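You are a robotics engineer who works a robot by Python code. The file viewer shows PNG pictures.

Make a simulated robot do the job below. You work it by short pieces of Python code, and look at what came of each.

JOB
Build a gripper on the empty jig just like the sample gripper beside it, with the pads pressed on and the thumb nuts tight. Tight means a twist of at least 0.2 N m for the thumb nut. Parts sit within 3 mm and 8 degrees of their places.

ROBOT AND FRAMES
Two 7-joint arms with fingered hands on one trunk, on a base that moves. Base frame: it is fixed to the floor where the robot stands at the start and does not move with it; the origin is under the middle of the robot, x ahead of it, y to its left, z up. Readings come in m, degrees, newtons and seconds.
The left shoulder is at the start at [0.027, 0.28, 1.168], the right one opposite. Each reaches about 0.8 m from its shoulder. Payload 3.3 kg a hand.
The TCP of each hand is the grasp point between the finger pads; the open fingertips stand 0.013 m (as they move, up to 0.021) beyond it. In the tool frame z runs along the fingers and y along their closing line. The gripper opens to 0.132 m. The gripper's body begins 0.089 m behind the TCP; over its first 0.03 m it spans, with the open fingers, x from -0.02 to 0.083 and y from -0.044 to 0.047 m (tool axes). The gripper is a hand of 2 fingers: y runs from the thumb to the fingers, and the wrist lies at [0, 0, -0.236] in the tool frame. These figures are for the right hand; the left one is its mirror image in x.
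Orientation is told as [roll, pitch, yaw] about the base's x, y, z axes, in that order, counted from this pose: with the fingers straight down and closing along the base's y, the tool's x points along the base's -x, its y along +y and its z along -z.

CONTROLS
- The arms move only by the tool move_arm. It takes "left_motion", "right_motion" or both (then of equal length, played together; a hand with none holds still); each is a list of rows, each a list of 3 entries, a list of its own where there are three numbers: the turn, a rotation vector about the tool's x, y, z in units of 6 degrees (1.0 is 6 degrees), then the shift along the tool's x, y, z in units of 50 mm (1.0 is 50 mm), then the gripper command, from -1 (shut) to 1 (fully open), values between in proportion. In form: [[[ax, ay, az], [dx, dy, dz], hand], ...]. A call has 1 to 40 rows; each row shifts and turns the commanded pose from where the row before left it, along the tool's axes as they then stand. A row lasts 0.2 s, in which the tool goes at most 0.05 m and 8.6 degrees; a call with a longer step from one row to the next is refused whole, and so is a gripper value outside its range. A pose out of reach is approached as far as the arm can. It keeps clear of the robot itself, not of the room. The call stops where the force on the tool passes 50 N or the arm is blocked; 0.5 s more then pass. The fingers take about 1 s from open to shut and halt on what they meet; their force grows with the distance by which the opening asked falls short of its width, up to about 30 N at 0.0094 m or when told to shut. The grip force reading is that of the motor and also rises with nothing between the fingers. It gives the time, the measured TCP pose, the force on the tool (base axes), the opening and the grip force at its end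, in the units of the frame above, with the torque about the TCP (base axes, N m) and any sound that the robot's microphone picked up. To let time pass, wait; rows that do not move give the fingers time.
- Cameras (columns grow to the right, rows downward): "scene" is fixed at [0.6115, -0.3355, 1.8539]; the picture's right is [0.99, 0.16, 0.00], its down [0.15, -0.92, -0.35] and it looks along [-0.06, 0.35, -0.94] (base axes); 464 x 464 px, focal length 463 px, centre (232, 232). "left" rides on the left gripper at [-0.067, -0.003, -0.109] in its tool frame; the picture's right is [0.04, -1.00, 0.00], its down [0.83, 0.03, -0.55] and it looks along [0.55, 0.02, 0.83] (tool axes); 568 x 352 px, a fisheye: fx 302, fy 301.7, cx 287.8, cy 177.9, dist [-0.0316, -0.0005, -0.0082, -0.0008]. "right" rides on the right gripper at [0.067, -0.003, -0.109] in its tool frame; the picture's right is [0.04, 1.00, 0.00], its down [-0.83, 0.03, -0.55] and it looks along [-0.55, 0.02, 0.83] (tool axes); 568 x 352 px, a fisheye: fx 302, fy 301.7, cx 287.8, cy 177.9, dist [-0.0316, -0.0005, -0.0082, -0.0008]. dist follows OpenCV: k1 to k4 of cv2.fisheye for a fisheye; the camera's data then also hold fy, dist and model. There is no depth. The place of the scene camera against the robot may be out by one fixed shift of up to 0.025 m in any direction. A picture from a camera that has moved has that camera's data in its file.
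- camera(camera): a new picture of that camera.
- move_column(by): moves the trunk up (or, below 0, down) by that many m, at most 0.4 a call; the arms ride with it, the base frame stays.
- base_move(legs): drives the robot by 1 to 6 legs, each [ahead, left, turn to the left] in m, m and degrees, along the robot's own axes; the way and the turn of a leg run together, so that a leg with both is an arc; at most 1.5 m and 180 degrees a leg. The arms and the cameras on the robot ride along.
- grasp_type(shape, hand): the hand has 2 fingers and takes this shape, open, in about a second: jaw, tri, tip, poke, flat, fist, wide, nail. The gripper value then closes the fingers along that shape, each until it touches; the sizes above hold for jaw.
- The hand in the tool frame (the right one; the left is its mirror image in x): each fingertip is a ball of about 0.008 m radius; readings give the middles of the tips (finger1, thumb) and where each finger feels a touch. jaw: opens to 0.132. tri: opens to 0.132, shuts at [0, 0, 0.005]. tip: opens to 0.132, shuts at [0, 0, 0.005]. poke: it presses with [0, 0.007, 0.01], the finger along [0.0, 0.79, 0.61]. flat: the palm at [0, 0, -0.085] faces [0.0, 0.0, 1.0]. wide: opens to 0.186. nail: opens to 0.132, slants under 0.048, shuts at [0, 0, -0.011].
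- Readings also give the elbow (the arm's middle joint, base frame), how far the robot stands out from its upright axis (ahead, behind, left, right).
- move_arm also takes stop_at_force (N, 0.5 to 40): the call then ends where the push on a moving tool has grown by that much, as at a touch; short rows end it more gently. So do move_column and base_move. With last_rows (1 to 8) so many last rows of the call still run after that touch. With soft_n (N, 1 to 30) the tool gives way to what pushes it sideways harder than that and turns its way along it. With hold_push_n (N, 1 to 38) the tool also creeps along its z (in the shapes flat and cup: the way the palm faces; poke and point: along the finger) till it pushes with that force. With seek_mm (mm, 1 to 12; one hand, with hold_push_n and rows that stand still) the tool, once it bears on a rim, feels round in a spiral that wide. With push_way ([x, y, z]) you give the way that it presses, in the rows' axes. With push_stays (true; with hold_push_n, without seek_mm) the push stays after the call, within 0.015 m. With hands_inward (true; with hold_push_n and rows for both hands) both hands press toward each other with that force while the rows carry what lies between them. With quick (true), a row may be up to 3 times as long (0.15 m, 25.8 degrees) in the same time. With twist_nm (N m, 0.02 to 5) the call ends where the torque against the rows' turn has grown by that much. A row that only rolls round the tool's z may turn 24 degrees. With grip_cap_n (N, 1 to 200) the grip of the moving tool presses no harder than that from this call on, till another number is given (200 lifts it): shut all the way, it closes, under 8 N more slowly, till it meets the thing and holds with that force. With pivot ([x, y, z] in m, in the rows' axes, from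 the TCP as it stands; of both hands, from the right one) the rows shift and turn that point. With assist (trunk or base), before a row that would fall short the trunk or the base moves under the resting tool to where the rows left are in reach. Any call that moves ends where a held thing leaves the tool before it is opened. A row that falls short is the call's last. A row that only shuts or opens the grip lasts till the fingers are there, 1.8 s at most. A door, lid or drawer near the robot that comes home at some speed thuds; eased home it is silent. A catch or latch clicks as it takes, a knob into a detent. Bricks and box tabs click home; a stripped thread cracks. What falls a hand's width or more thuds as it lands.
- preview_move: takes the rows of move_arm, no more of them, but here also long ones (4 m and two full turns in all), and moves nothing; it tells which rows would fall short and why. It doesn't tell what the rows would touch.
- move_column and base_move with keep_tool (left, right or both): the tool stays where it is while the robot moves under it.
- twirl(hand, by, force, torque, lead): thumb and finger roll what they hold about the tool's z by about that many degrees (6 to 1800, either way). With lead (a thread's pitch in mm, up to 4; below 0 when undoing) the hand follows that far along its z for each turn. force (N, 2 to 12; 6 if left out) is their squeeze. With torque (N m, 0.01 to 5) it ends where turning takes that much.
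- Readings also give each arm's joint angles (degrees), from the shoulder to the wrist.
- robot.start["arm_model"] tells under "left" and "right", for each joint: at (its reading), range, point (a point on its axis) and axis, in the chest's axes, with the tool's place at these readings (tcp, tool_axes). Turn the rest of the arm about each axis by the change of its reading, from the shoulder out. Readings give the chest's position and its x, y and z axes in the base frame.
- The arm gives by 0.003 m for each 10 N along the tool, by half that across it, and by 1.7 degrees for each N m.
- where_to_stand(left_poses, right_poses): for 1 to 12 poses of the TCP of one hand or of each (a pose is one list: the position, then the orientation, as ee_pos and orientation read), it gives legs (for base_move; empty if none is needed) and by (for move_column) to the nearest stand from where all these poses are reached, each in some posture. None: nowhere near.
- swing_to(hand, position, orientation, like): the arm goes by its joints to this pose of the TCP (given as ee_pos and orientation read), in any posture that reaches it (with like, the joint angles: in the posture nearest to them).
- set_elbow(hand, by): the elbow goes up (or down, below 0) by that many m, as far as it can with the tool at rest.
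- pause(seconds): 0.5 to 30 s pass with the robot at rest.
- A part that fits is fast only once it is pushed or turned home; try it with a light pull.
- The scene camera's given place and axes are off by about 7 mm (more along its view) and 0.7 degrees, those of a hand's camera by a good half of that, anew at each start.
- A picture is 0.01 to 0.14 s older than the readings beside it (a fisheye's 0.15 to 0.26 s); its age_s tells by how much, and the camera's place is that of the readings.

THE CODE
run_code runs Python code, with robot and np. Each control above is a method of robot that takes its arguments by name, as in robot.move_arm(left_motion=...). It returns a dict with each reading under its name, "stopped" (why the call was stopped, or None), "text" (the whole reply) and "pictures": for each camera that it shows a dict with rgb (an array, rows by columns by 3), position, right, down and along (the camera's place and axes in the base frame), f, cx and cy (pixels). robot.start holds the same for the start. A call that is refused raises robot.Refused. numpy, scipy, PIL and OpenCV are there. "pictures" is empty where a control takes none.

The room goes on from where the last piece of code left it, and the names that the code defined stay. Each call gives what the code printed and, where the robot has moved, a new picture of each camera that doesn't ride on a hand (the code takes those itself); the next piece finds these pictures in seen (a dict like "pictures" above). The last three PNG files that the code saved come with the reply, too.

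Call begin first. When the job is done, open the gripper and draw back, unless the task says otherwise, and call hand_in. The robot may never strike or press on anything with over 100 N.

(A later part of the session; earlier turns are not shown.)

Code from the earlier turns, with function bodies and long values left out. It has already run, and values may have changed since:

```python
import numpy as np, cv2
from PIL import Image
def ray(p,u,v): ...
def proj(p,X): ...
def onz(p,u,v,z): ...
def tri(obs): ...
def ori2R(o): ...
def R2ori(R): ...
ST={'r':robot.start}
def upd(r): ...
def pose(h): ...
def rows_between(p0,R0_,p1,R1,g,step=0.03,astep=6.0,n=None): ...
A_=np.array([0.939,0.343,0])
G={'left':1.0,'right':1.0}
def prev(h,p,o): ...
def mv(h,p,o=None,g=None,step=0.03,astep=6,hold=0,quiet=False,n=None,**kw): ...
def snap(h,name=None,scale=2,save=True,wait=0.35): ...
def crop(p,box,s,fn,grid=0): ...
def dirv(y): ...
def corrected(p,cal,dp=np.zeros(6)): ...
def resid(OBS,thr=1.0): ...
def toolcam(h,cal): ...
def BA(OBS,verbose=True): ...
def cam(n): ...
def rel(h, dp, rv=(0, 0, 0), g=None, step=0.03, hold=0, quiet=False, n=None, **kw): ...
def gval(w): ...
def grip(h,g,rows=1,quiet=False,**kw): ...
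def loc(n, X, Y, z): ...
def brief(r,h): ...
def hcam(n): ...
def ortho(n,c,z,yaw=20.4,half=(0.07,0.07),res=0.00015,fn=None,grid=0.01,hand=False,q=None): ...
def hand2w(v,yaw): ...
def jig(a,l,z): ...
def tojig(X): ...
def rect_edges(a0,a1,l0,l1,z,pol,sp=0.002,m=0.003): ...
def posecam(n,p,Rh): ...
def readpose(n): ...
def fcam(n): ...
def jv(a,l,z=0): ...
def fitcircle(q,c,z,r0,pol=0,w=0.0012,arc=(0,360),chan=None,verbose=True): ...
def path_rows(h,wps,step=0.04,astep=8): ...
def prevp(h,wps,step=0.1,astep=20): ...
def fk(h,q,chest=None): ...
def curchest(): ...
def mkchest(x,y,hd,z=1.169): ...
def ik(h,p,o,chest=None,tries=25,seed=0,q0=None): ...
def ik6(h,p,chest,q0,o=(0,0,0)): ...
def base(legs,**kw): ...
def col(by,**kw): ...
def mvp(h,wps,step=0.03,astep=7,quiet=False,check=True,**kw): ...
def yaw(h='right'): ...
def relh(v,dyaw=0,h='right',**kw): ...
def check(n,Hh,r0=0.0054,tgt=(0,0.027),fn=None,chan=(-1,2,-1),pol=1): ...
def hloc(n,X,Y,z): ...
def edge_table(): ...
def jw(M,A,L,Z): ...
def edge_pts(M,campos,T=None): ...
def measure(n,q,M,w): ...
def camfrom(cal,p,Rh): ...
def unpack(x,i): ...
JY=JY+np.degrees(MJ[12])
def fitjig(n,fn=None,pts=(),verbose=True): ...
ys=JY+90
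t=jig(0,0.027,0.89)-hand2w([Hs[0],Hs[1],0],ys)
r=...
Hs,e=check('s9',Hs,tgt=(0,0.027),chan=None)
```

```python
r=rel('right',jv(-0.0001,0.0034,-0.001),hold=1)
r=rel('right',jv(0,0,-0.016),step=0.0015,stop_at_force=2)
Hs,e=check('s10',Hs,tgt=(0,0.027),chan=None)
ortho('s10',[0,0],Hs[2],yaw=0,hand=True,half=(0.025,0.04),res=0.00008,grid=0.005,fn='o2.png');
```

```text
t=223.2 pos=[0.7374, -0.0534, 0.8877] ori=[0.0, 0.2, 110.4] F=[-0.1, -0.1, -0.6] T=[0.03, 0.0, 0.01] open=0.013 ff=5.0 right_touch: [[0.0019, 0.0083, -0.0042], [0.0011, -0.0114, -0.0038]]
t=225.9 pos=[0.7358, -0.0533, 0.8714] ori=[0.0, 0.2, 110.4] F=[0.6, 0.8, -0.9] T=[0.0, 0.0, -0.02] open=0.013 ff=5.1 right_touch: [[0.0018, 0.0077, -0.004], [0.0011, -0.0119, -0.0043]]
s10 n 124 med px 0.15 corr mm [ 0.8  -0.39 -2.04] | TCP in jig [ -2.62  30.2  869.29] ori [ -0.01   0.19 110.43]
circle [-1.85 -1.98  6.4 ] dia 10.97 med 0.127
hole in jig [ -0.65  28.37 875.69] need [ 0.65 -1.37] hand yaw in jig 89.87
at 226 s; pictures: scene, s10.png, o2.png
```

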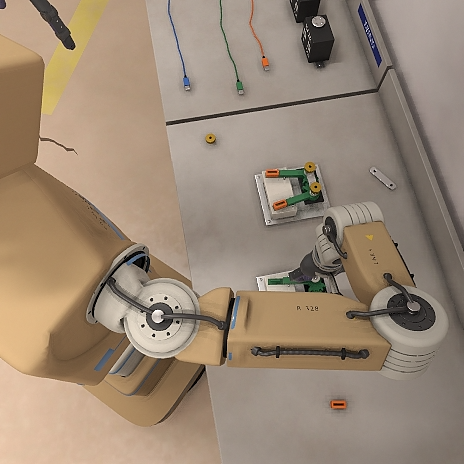

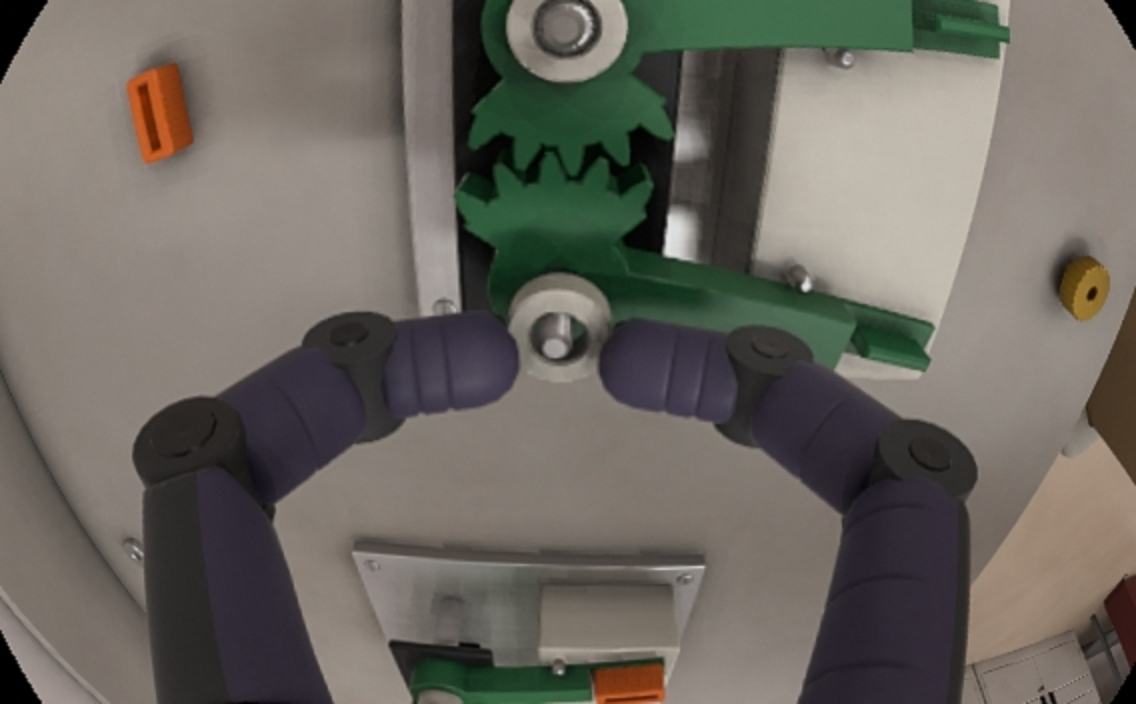

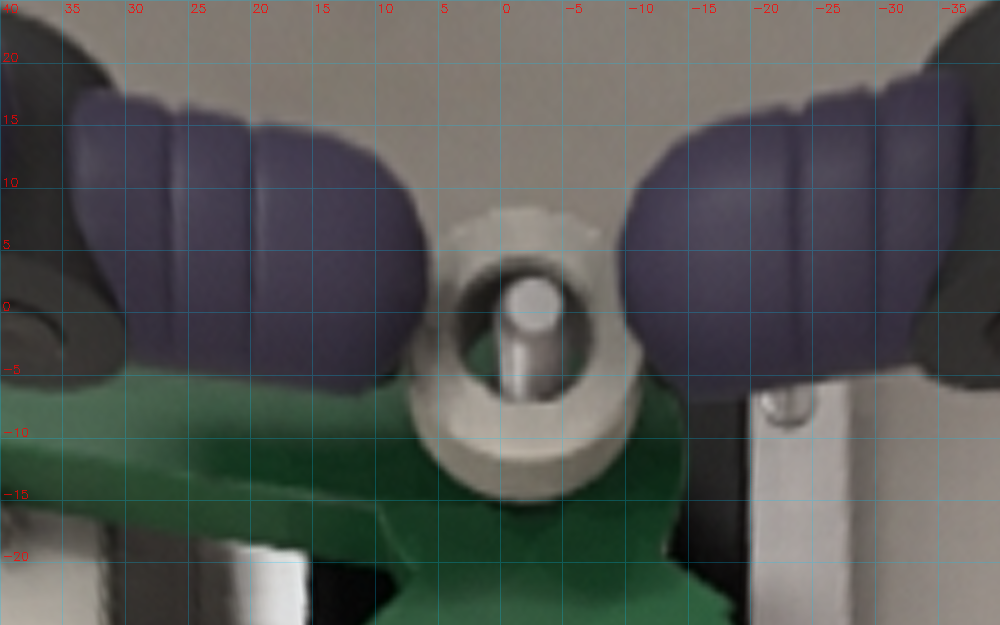

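```python
r=rel('right',jv(0.0006,-0.0018,0.0005),hold=1)
Hs,e=check('s11',Hs,tgt=(0,0.027),chan=None)
r=rel('right',jv(0,0,-0.013),step=0.0007,stop_at_force=2.5)
Hs,e=check('s12',Hs,tgt=(0,0.027),chan=None)
ortho('s12',[0,0],Hs[2],yaw=0,hand=True,half=(0.025,0.04),res=0.00008,grid=0.005,fn='o2.png');
```

```text
t=226.4 pos=[0.7391, -0.0538, 0.8705] ori=[0.0, 0.2, 110.4] F=[-1.1, 0.8, 0.6] T=[0.03, 0.02, 0.0] open=0.013 ff=5.2 right_touch: [[0.0022, 0.0082, -0.0047], [0.0012, -0.0115, -0.0031]]
s11 n 126 med px 0.15 corr mm [-1.22  0.05 -0.27] | TCP in jig [ -2.33  29.23 870.25] ori [  0.03   0.19 110.39]
circle [-1.86 -1.99  6.4 ] dia 10.84 med 0.093
hole in jig [ -0.34  27.38 876.65] need [ 0.34 -0.38] hand yaw in jig 89.83
t=230.2 pos=[0.7366, -0.0542, 0.8622] ori=[0.0, 0.2, 110.4] F=[-0.7, 0.9, 0.0] T=[0.0, 0.0, -0.01] open=0.013 ff=4.8 stopped in row 16 (right hand): the force on the tool changed by as much as was asked; the commanded pose now lies on the row's line, as far along as the tool got|right_touch: [[0.0022, 0.0082, -0.0037], [0.0018, -0.0115, -0.0039]]
s12 n 111 med px 0.15 corr mm [ 0.45  0.66 -0.5 ] | TCP in jig [ -1.47  29.84 860.34] ori [ -0.05   0.19 110.38]
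circle [-1.59 -1.55  6.4 ] dia 11.29 med 0.142
hole in jig [  0.07  28.27 866.75] need [-0.07 -1.27] hand yaw in jig 89.83
at 230 s; pictures: scene, s11.png, s12.png, o2.png
```

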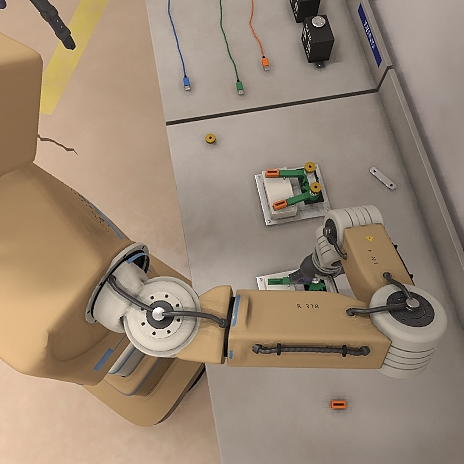

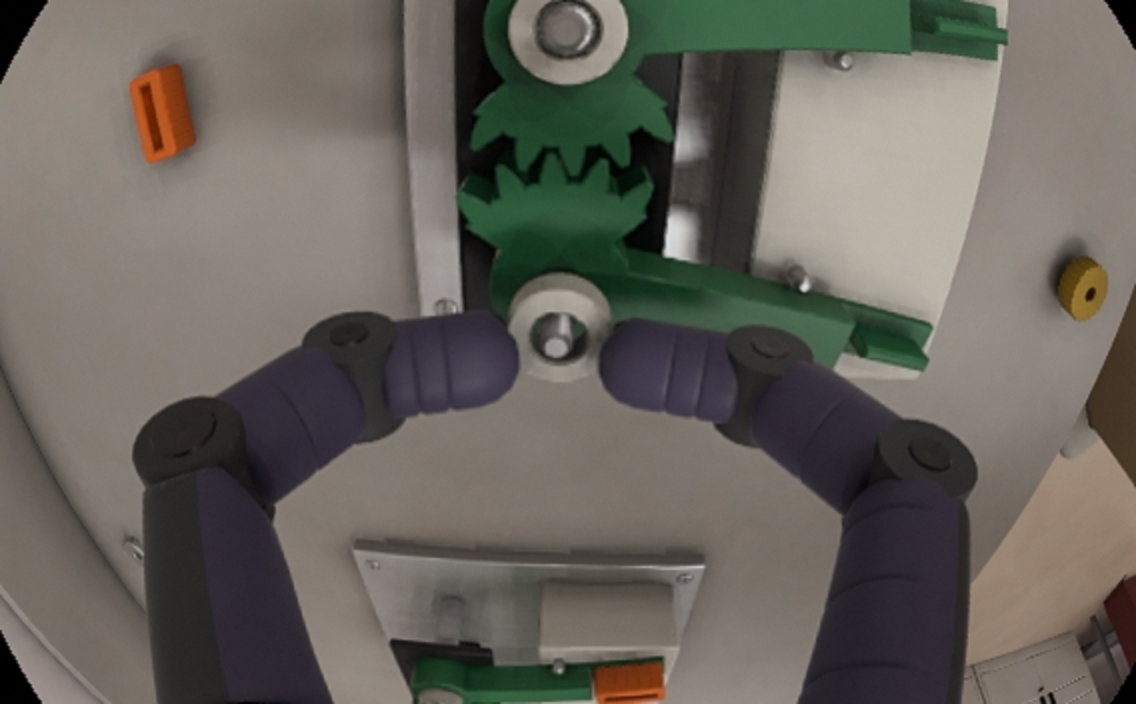

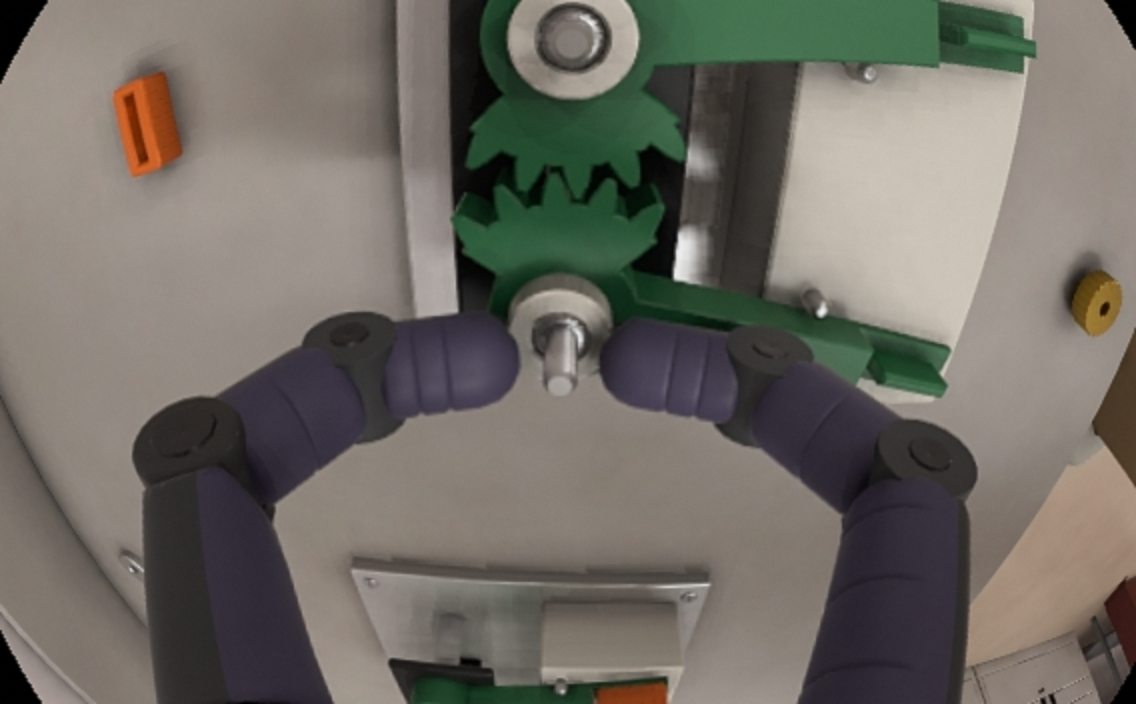

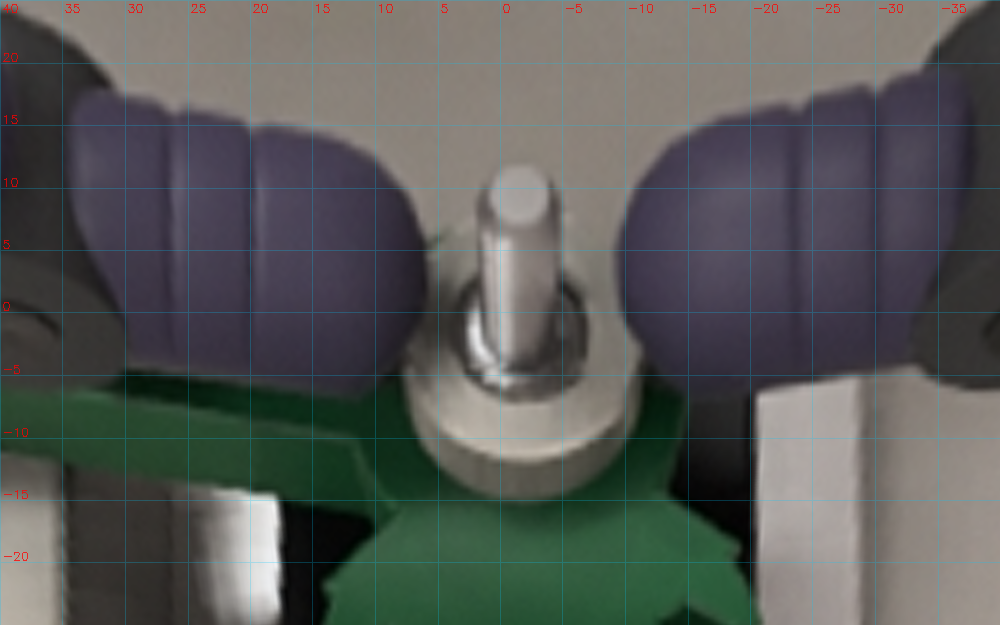

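```python
r=grip('right',gval(0.028),rows=4)
r=rel('right',[0,0,0.07],step=0.01)
snap('right','s13'); fitjig('s13')
def line_az(obs):
    A=[];b=[]
    for n,X,Y in obs:
        o,d=ray(cam(n),X/2-.25,Y/2-.25); oa,oz,da,dz=o@A_,o[2],d@A_,d[2]
        nn=np.array([dz,-da])/np.hypot(da,dz); A.append(nn); b.append(nn@[oa,oz])
    x=np.linalg.lstsq(np.array(A),np.array(b),rcond=None)[0]; return x,np.array(A)@x-b
print('bottom',line_az([('f2a',880,330),('f2b',967,250),('r4',570,461),('j7',570,426),('j3',570,646),('r2',570,564)]))
print('topfront',line_az([('f2a',985,250),('f2b',1090,590),('r4',570,574),('j7',570,534),('r2',570,662)]))
for a in [(985,250),(1018,250)]: print(loc('f2a',*a,0.88)@A_)
crop('f2a',(420,0,568,352),3,'c.png',20)
for z in (1.17,1.22,1.27):
  for hd in (95,102,110):
    ch=mkchest(0.239,-0.160,hd,z)
    print(z,hd,[ (round(m),q.round(0)) for m,q in [ik6('right',np.array(v),ch,np.array([110,40,-125,80,-70,30,0.]),o=(0,0,-35)) for v in ([0.89,0.248,0.80],[0.89,0.248,0.86])]])
```

```text
t=231.9 pos=[0.7366, -0.0541, 0.8622] ori=[0.0, 0.2, 110.4] F=[-0.5, 0.3, 0.1] T=[0.04, 0.0, -0.04] open=0.0264 ff=0.0 right_mean force: [-0.05, 0.1, 0.01]
[[0.0, 0.0217, -0.0112], [0.0005, -0.0222, -0.0113]]
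t=233.8 pos=[0.7389, -0.0563, 0.9326] ori=[0.0, 0.2, 110.4] F=[0.0, 0.4, -0.4] T=[-0.03, 0.02, 0.01] open=0.0264 ff=0.1 
s13 n 150 med px 0.17 corr mm [ 0.15  0.81 -0.58] | TCP in jig [ -1.76  28.73 930.99] ori [ -0.     0.14 110.38]
bottom (array([0.9894, 0.8017]), array([ 0.0002,  0.0004, -0.0006,  0.0017, -0.0006, -0.001 ]))
topfront (array([0.9898, 0.8905]), array([ 0.0004,  0.0011, -0.0007,  0.0015, -0.0021]))
0.9975092279533274
1.0118285340593944
1.17 95 [(6, array([  86.,   50., -141.,   19.,  -59.,   50., -245.])), (3, array([  98.,   52., -144.,   21.,  -71.,   47., -254.]))]
1.17 102 [(17, array([  91.,   69., -127.,   33.,  -67.,   31., -252.])), (7, array([ 109.,   70., -136.,   34.,  -77.,   28., -257.]))]
1.17 110 [(15, array([  95.,   86., -124.,   41.,  -69.,   22., -256.])), (26, array([  -9.,  105.,  -33.,   57.,  -58.,   35., -241.]))]
1.22 95 [(4, array([  75.,   48., -143.,   15.,  -43.,   54., -232.])), (6, array([  88.,   51., -141.,   19.,  -61.,   49., -247.]))]
1.22 102 [(22, array([  75.,   64., -125.,   26.,  -55.,   39., -246.])), (16, array([  94.,   69., -128.,   34.,  -68.,   30., -253.]))]
1.22 110 [(30, array([  68.,   82., -113.,   40.,  -54.,   31., -246.])), (12, array([ 101.,   87., -126.,   41.,  -72.,   20., -258.]))]
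1.27 95 [(-1, array([  63.,   46., -147.,    9.,  -20.,   58.,  149.])), (5, array([  77.,   49., -142.,   16.,  -47.,   53., -235.]))]
1.27 102 [(15, array([  62.,   58., -132.,   19.,  -34.,   49., -228.])), (23, array([  78.,   65., -124.,   27.,  -58.,   37., -248.]))]
1.27 110 [(31, array([  52.,   74., -113.,   33.,  -37.,   39., -234.])), (27, array([  73.,   83., -114.,   41.,  -57.,   29., -248.]))]
at 234 s; pictures: scene, s13.png, c.png
```

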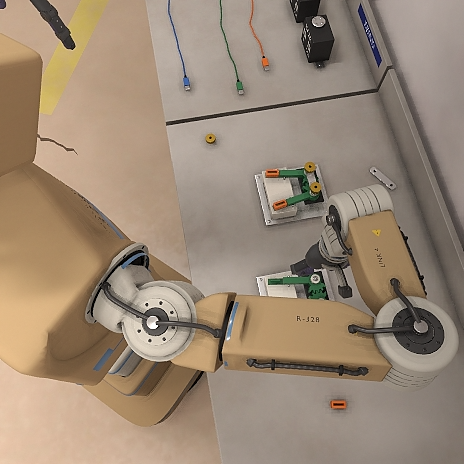

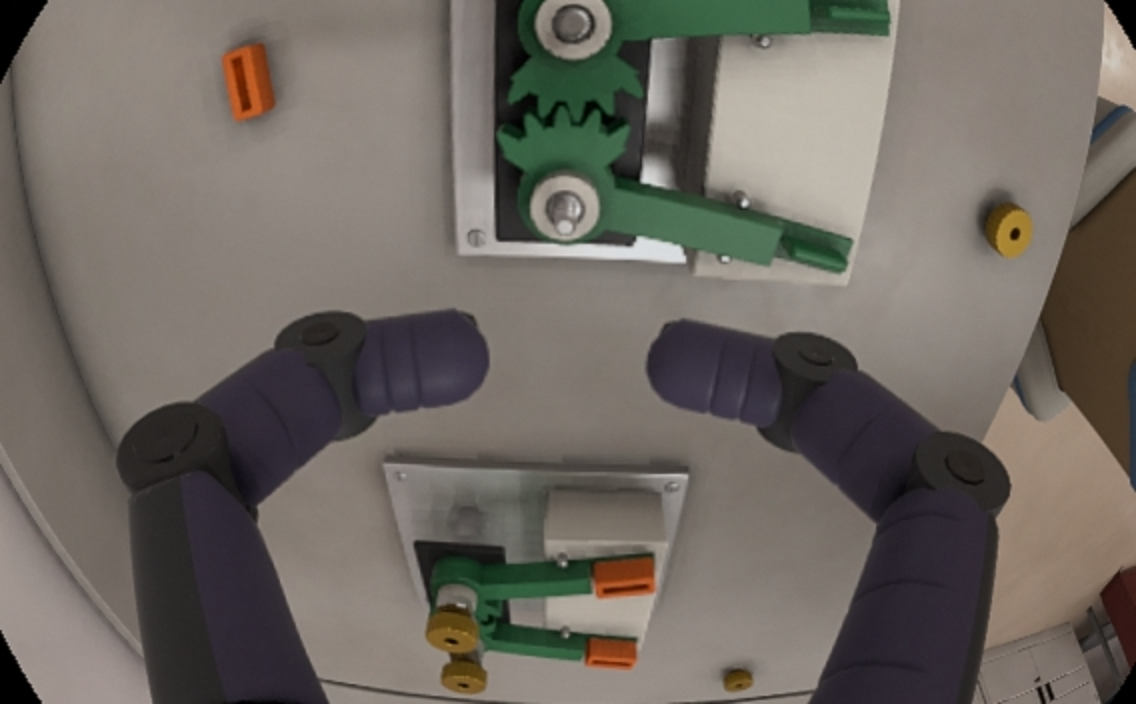

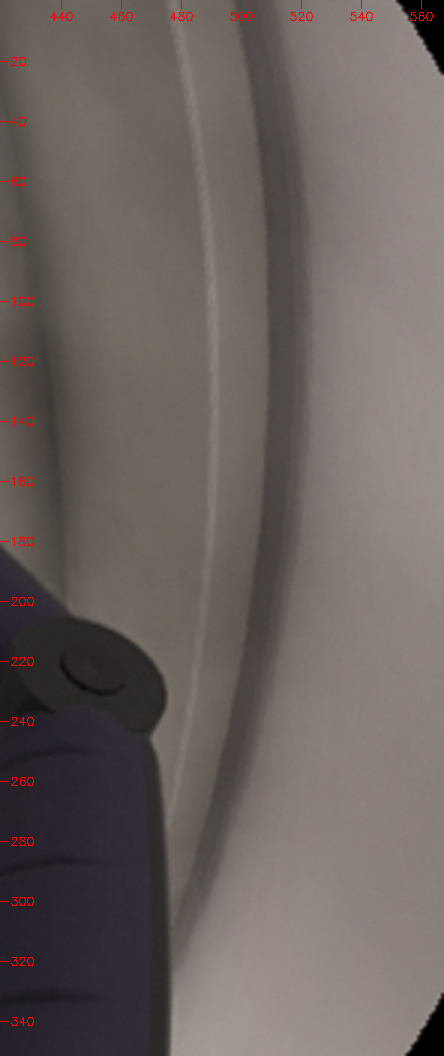

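```python
r=mvp('right',[([0.80,-0.13,0.95],[0,0,30]),([0.907,-0.286,0.95],[0,0,-60])])
if r is not None:
    base([[0,0,42.5]])
    snap('right','k0')
    prevp('right',[([0.85,0.235,0.92],[0,0,-35]),([0.89,0.248,0.90],[0,0,-35]),([0.89,0.248,0.797],[0,0,-35])],0.03,10)
```

```text
NOT MOVED: 12 right hand would fall short: row 7, 8, 9, 10, 11, 12 (row 7: joint 3, 5 at its end (1 is at the shoulder); short by 0.016 m and 7.0 degrees; another posture of the arm reaches the last pose; with assist the robot looks for a place from which the rows are in reach)
at 234 s; pictures: scene
```

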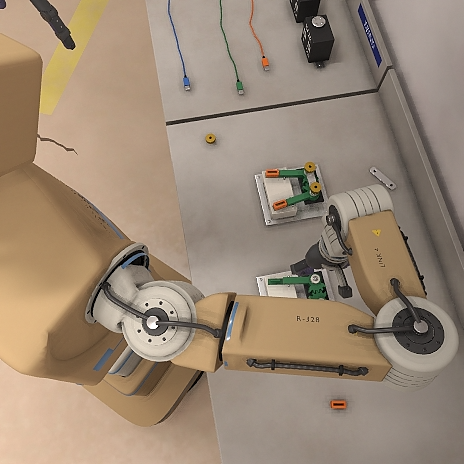

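```python
col(0.08)
r=mvp('right',[([0.78,-0.10,0.94],[0,0,60]),([0.84,-0.19,0.935],[0,0,0]),([0.907,-0.286,0.935],[0,0,-60])])
if r is not None:
    base([[0,0,42.5]])
    snap('right','k0')
    prevp('right',[([0.85,0.235,0.93],[0,0,-35]),([0.89,0.248,0.92],[0,0,-35]),([0.89,0.248,0.877],[0,0,-35])],0.03,10)
```

```text
col chest [0.2418, -0.1559, 1.3478] R [0.7383, -0.055, 1.0106] [0.0, 0.1, 110.5] [89.3, 68.9, -96.3, 117.4, -83.9, -3.7, 3.4] stopped None
t=241.0 pos=[0.9103, -0.2855, 0.9351] ori=[0.0, 0.4, -59.8] F=[-0.1, 0.2, 0.5] T=[0.01, 0.0, 0.03] open=0.0264 ff=0.1 
[74.4, 97.9, -105.1, 81.4, -59.6, 6.8, 110.4]
base [0.2385, -0.1617, 108.5] chest [0.2402, -0.1543, 1.3427] R [0.8177, 0.204, 0.9354] [-0.1, 0.3, -16.8] [74.4, 97.8, -105.2, 81.4, -59.5, 6.7, 110.3] stopped None
6 rows: every row is in reach
at 243 s; pictures: scene, k0.png
```

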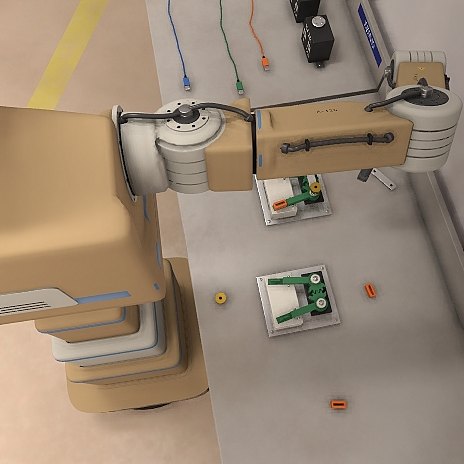

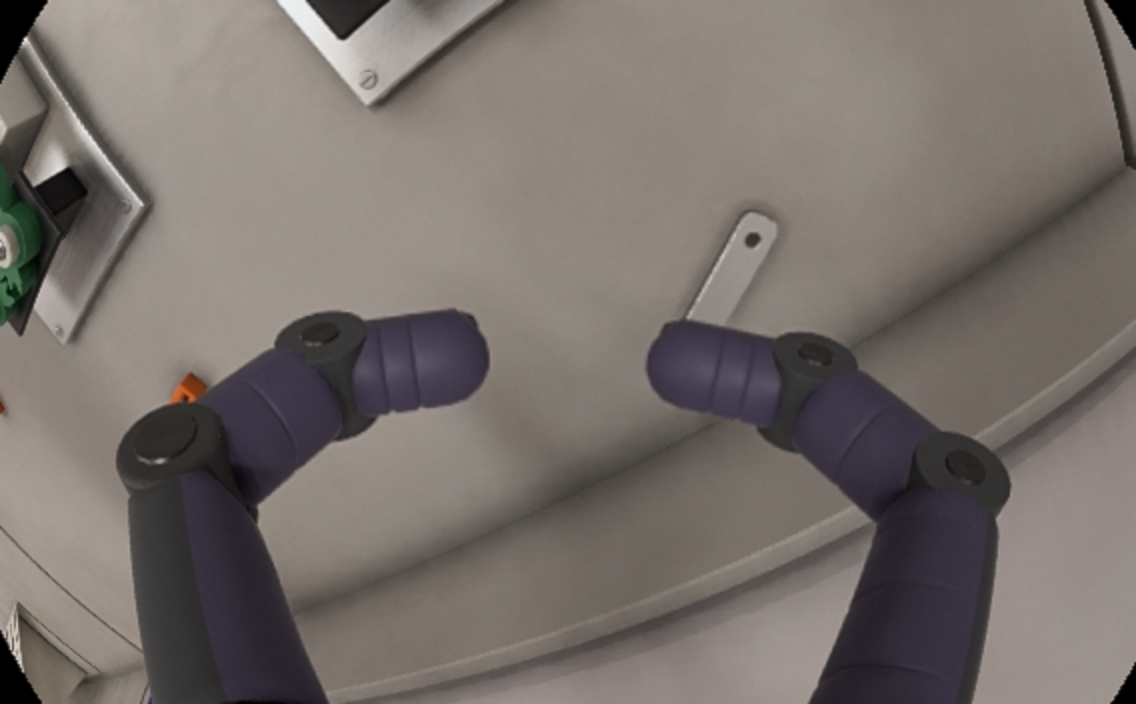

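```python
print(np.array(ST['r']['right_elbow'])@A_, loc('k0',753,239,0.805))
G['right']=gval(0.026)
r=mvp('right',[([0.86,0.24,0.93],[0,0,-35]),([0.888,0.248,0.915],[0,0,-35])],step=0.01,stop_at_force=4)
print(np.array(ST['r']['right_elbow'])@A_)
snap('right','k1')
```

```text
0.7403663999999999 [0.8691 0.2691 0.805 ]
t=247.8 pos=[0.8873, 0.2478, 0.914] ori=[0.0, 0.1, -34.7] F=[0.1, -0.3, 0.9] T=[-0.04, 0.02, 0.01] open=0.0265 ff=0.0 
[65.4, 77.4, -110.7, 36.7, -54.8, 30.7, 113.4]
0.7316274
at 248 s; pictures: scene, k1.png
```

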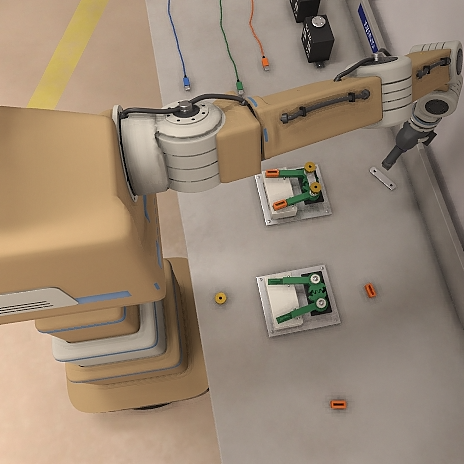

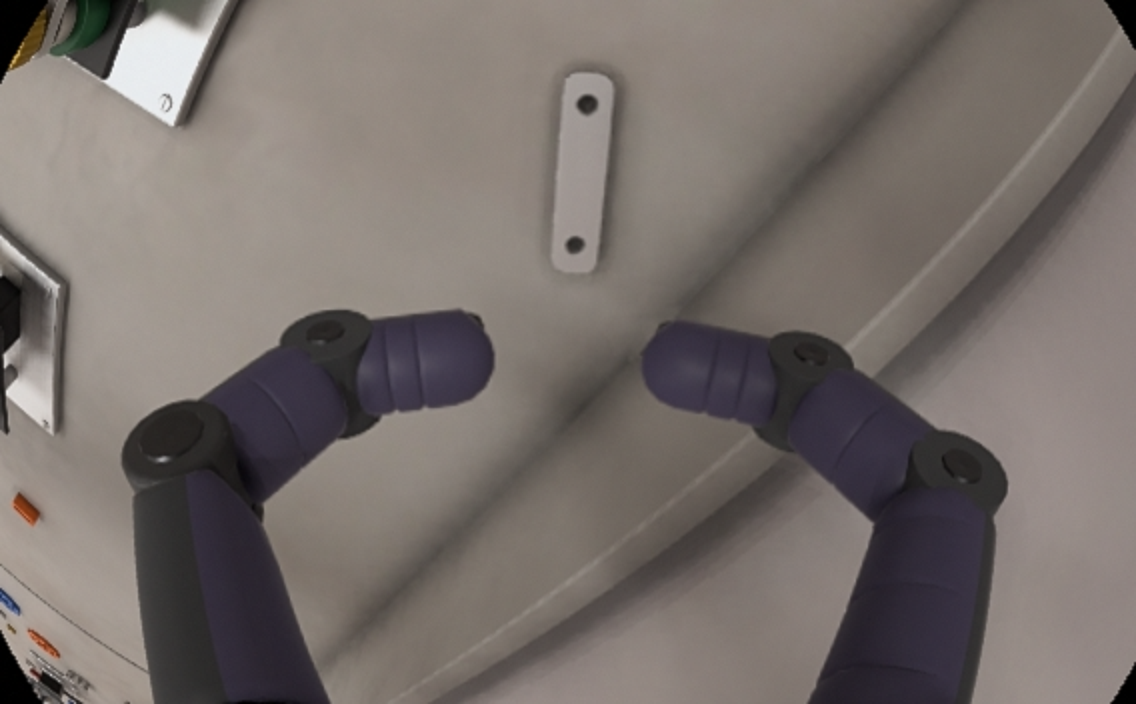

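```python
z0=pose('right')[0][2]
hA=hloc('k1',587,104,0.805-z0);hB=hloc('k1',575,245,0.805-z0);print(hA*1e3,hB*1e3,np.linalg.norm(hA-hB))
c=(hA+hB)/2; dy=np.degrees(np.arctan2((hB-hA)[1],(hB-hA)[0])); print(c,dy)
e1=hloc('k1',960,8,0.801-z0);e2=hloc('k1',560,425,0.801-z0);u=(e2-e1)/np.linalg.norm(e2-e1);nn=np.array([-u[1],u[0],0]);nn*=np.sign(nn@(e1-c));print('gap',nn@(e1-c),nn)
r=relh([c[0],c[1]+0.0003,0],dy,hold=1)
col(-0.075,stop_at_force=4)
snap('right','k2')
```

```text
[ -25.2362    4.042  -109.    ] [  29.1115    2.1162 -109.    ] 0.05438184428326968
[ 0.0019  0.0031 -0.109 ] -2.0294222373199986
gap 0.06571046956517143 [0.581  0.8139 0.    ]
t=248.2 pos=[0.8898, 0.2493, 0.9149] ori=[-0.1, 0.1, -36.7] F=[-1.3, -0.3, -0.1] T=[0.0, -0.01, 0.01] open=0.0265 ff=0.1 
col chest [0.24, -0.1526, 1.2686] R [0.8911, 0.2503, 0.8409] [0.0, 0.1, -36.8] [58.0, 70.4, -99.9, 19.2, -62.7, 33.4, 103.3] stopped None
at 253 s; pictures: scene, k2.png
```

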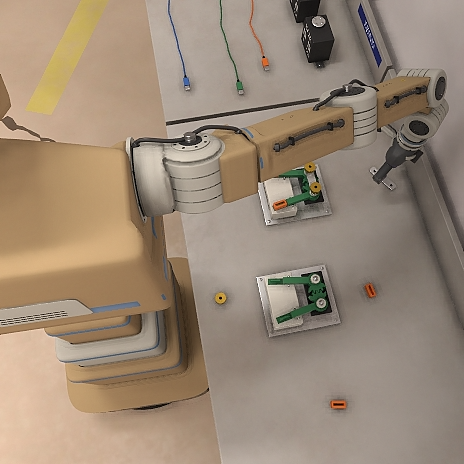

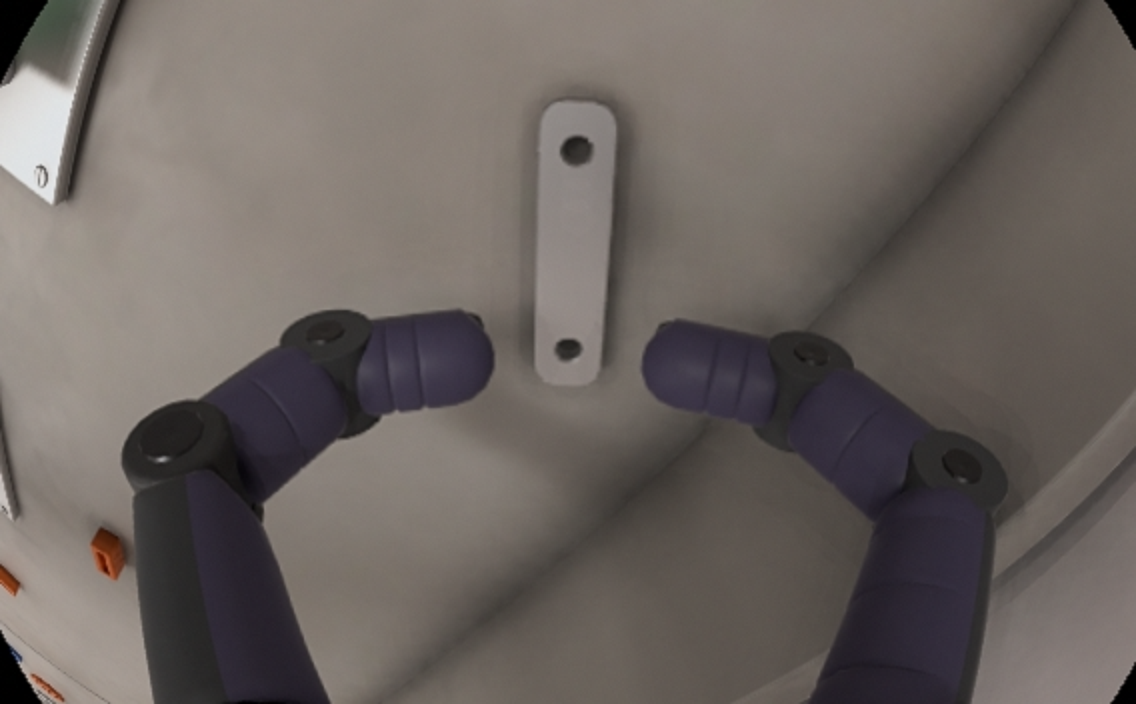

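```python
def linkpose(n,z,ga,gb):
    q=hcam(n)
    a,_=fitcircle(q,hloc(n,*ga,z),z,0.0034,pol=1,w=0.001); b,_=fitcircle(q,hloc(n,*gb,z),z,0.0034,pol=1,w=0.001)
    c=(a+b)/2; dy=np.degrees(np.arctan2((b-a)[1],(b-a)[0])); print('centre',(c*1e3).round(2),'dyaw',round(dy,2),'len',round(np.linalg.norm(a-b)*1e3,2)); return c,dy,a,b
z0=pose('right')[0][2]
c,dy,a,b=linkpose('k2',0.8045-z0,(576,150),(568,349))
r=relh([c[0],c[1]+0.0003,0],dy,hold=1)
col(-0.032,stop_at_force=3)
r=relh([0,0,-0.016],step=0.001,stop_at_force=2); print(r['right_joint angles'])
snap('right','k3')
```

```text
circle [-26.24   0.26 -36.4 ] dia 7.4 med 0.101
circle [ 28.72   0.23 -36.4 ] dia 7.03 med 0.103
centre [  1.24   0.24 -36.4 ] dyaw -0.03 len 54.95
t=253.9 pos=[0.8922, 0.2489, 0.8391] ori=[-0.1, 0.1, -36.7] F=[0.7, -0.2, -0.1] T=[0.02, -0.02, -0.04] open=0.0265 ff=0.0 
col chest [0.2385, -0.1528, 1.2387] R [0.8923, 0.2506, 0.8069] [0.0, 0.1, -36.8] [57.8, 70.3, -100.5, 19.2, -61.9, 34.2, 103.8] stopped None
t=259.9 pos=[0.8923, 0.2498, 0.7974] ori=[-0.1, 0.1, -36.7] F=[-0.4, 0.7, 0.5] T=[0.02, 0.03, 0.03] open=0.0268 ff=0.1 stopped in row 14 (right hand): the force on the tool changed by as much as was asked; the commanded pose now lies on the row's line, as far along as the tool got|right_touch: [[-0.0008, 0.0163, -0.0034], [0.0008, -0.0219, -0.0032]]
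[56.0, 69.0, -103.9, 18.6, -57.6, 37.9, 107.8]
at 260 s; pictures: scene, k3.png
```

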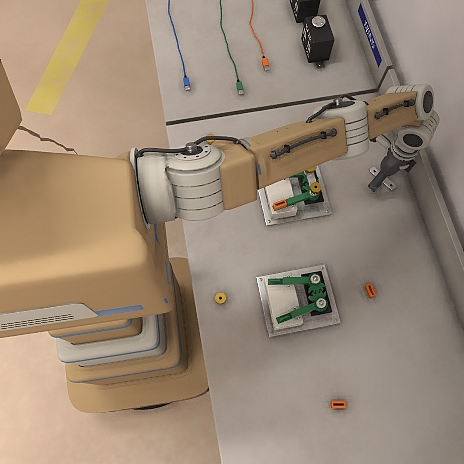

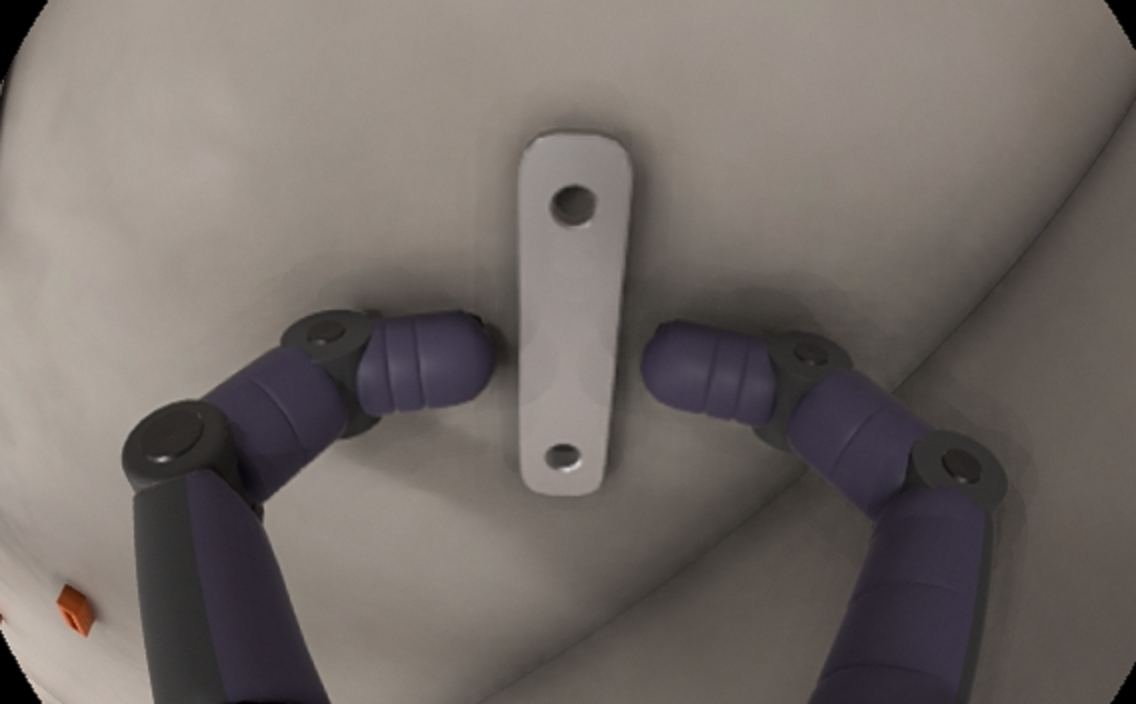

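```python
for z in (0.007,0.008,0.009): c,dy,a,b=linkpose('k3',z,(573,205),(563,457))
r=grip('right',G['right'],rows=4,hold_push_n=3)
r=grip('right',-1,rows=6,hold_push_n=3,grip_cap_n=5)
snap('right','k4')
r=rel('right',[0,0,0.016],step=0.008,hold=5); print(r['right_fingertips'])
snap('right','k5')
```

```text
circle [-27.82  -0.31   7.  ] dia 7.27 med 0.096
circle [27.49 -0.5   7.  ] dia 7.09 med 0.106
centre [-0.16 -0.4   7.  ] dyaw -0.2 len 55.31
circle [-28.18  -0.32   8.  ] dia 7.19 med 0.09
circle [26.55 -0.5   8.  ] dia 7.01 med 0.104
centre [-0.81 -0.41  8.  ] dyaw -0.2 len 54.73
circle [-28.53  -0.33   9.  ] dia 7.12 med 0.1
circle [25.61 -0.51  9.  ] dia 6.94 med 0.1
centre [-1.46 -0.42  9.  ] dyaw -0.19 len 54.13
t=260.9 pos=[0.8923, 0.25, 0.7972] ori=[0.0, 0.1, -36.8] F=[-0.3, -1.1, 2.1] T=[0.02, 0.0, -0.04] open=0.0263 ff=0.0 right_mean force: [0.27, -0.46, 2.1]|right_touch: [[0.0007, 0.0163, -0.0032], [0.0002, -0.0204, -0.0031]]
[[-0.0004, 0.021, -0.0112], [0.001, -0.0215, -0.0109]]
t=262.4 pos=[0.8916, 0.2502, 0.7952] ori=[0.0, 0.0, -36.8] F=[-0.3, 0.2, 2.2] T=[0.0, -0.04, 0.02] open=0.0148 ff=4.9 right_mean force: [0.1, 0.16, 2.46]|right_touch: [[0.0005, 0.0088, -0.0087], [0.0002, -0.0099, -0.0091]]
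[[0.0005, 0.0132, -0.0111], [-0.0007, -0.0158, -0.0128]]
t=264.1 pos=[0.8919, 0.2484, 0.8109] ori=[-0.1, 0.1, -36.7] F=[0.3, 0.4, -0.3] T=[0.02, 0.04, 0.01] open=0.0122 ff=5.1 right_mean force: [-0.03, -0.02, 0.06]|right_touch: [[0.0005, 0.0071, -0.0044], [0.0, -0.0105, -0.0036]]
[[0.0001, 0.0124, -0.0116], [-0.0007, -0.0158, -0.0128]]
at 264 s; pictures: scene, k4.png, k5.png
```

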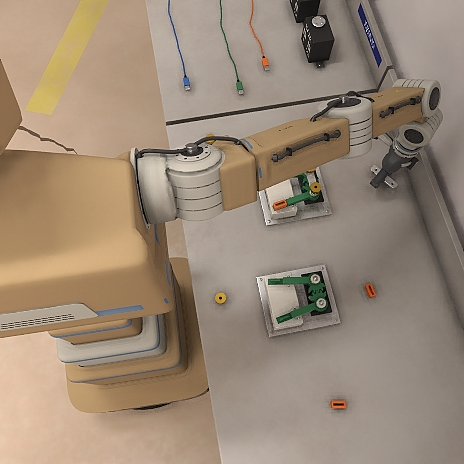

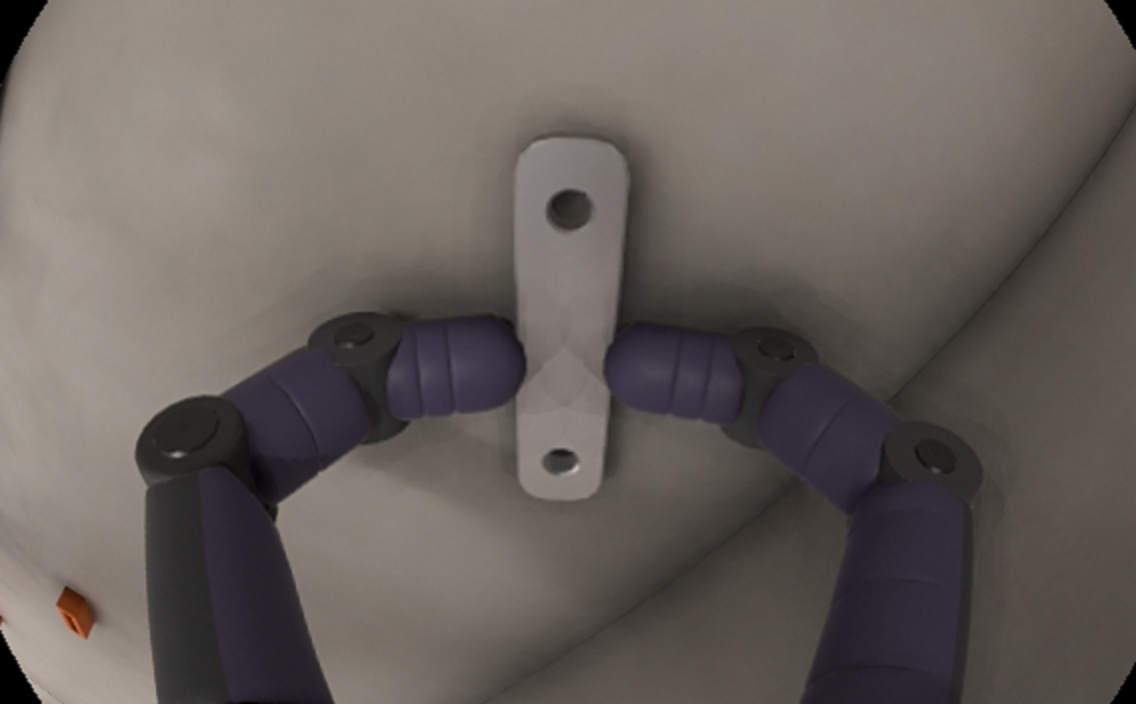

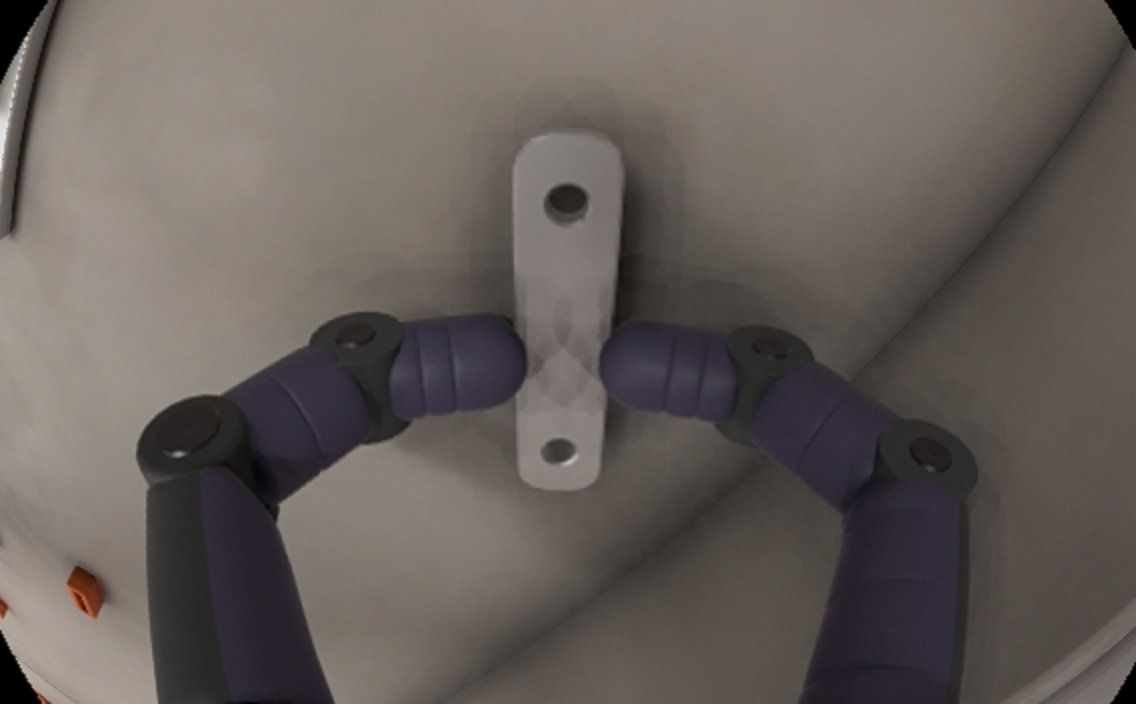

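```python
c,dy,a,b=linkpose('k5',0.006,(566,203),(559,451))
r=rel('right',-0.03*A_+[0,0,0.01],step=0.008)
col(0.11,stop_at_force=6)
r=mvp('right',[([0.82,0.205,0.935],[0,0,-20])],step=0.012,astep=5)
snap('right','k6'); c,dy,a,b=linkpose('k6',0.006,(566,203),(559,451))
```

```text
circle [-27.56  -1.52   6.  ] dia 7.38 med 0.088
circle [26.88 -1.33  6.  ] dia 7.03 med 0.1
centre [-0.34 -1.43  6.  ] dyaw 0.19 len 54.44
t=265.4 pos=[0.8638, 0.2389, 0.8235] ori=[-0.1, 0.0, -37.2] F=[-1.0, -0.3, -0.3] T=[-0.02, 0.03, -0.02] open=0.0121 ff=4.7 right_touch: [[-0.0001, 0.0078, -0.0035], [0.0001, -0.0097, -0.0045]]
col chest [0.2404, -0.1535, 1.346] R [0.8633, 0.2396, 0.9314] [-0.2, 0.1, -37.2] [22.8, 83.3, -44.9, 48.6, -69.2, 9.7, 109.8] stopped None
t=274.3 pos=[0.82, 0.2051, 0.9356] ori=[0.1, -0.3, -20.2] F=[0.7, 0.4, -0.3] T=[-0.01, 0.01, -0.03] open=0.0114 ff=5.4 right_touch: [[-0.0002, 0.0069, -0.0042], [0.0, -0.01, -0.0029]]
[3.2, 99.9, -52.7, 84.2, -41.2, 13.9, 124.0]
circle [-28.36  -1.79   6.  ] dia 7.37 med 0.116
circle [26.05 -1.58  6.  ] dia 6.7 med 0.157
centre [-1.15 -1.69  6.  ] dyaw 0.22 len 54.41
at 274 s; pictures: scene, k6.png
```

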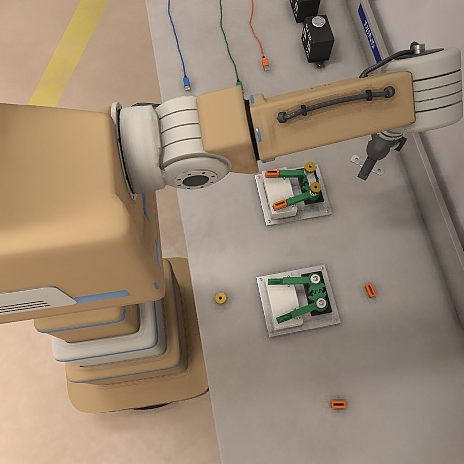

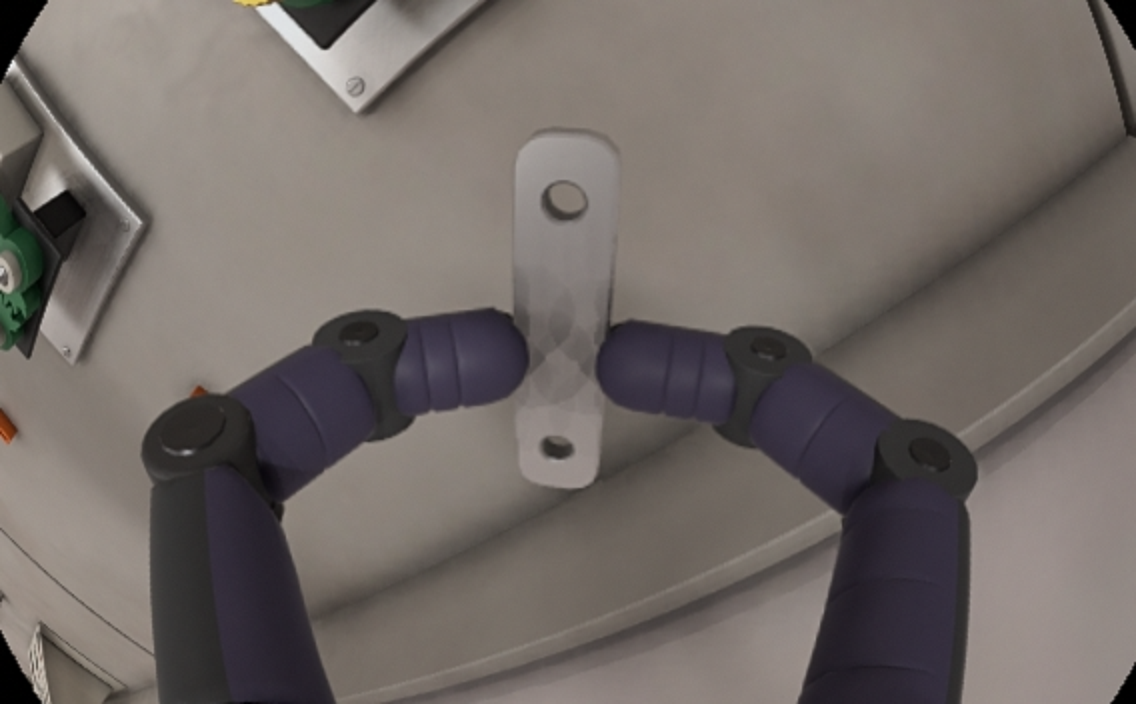

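```python
prevp('right',[([0.82,0.205,0.815],[0,0,-20])],0.02)
r=mvp('right',[([0.82,0.205,0.815],[0,0,-20])],step=0.01,stop_at_force=3)
snap('right','k7'); c,dy,a,b=linkpose('k7',0.006,(566,203),(559,451))
ims=[ortho(n,[0,0],0.0055,yaw=0,hand=True,half=(0.045,0.018),res=0.00009,grid=0.005) for n in ('k5','k6','k7')]
Image.fromarray(np.hstack(ims)).save('o1.png')
```

```text
7 rows: every row is in reach
t=280.4 pos=[0.821, 0.2042, 0.8135] ori=[0.2, -0.1, -19.6] F=[-0.1, -1.1, -0.3] T=[-0.01, 0.0, 0.0] open=0.0103 ff=4.9 right_touch: [[-0.0001, 0.008, -0.0029], [0.0007, -0.0109, -0.0029]]
[7.7, 74.7, -51.2, 55.9, -44.9, 8.9, 105.6]
circle [-28.18  -0.93   6.  ] dia 7.22 med 0.1
circle [25.62 -0.59  6.  ] dia 6.71 med 0.106
centre [-1.28 -0.76  6.  ] dyaw 0.37 len 53.79
at 280 s; pictures: scene, k7.png, o1.png
```

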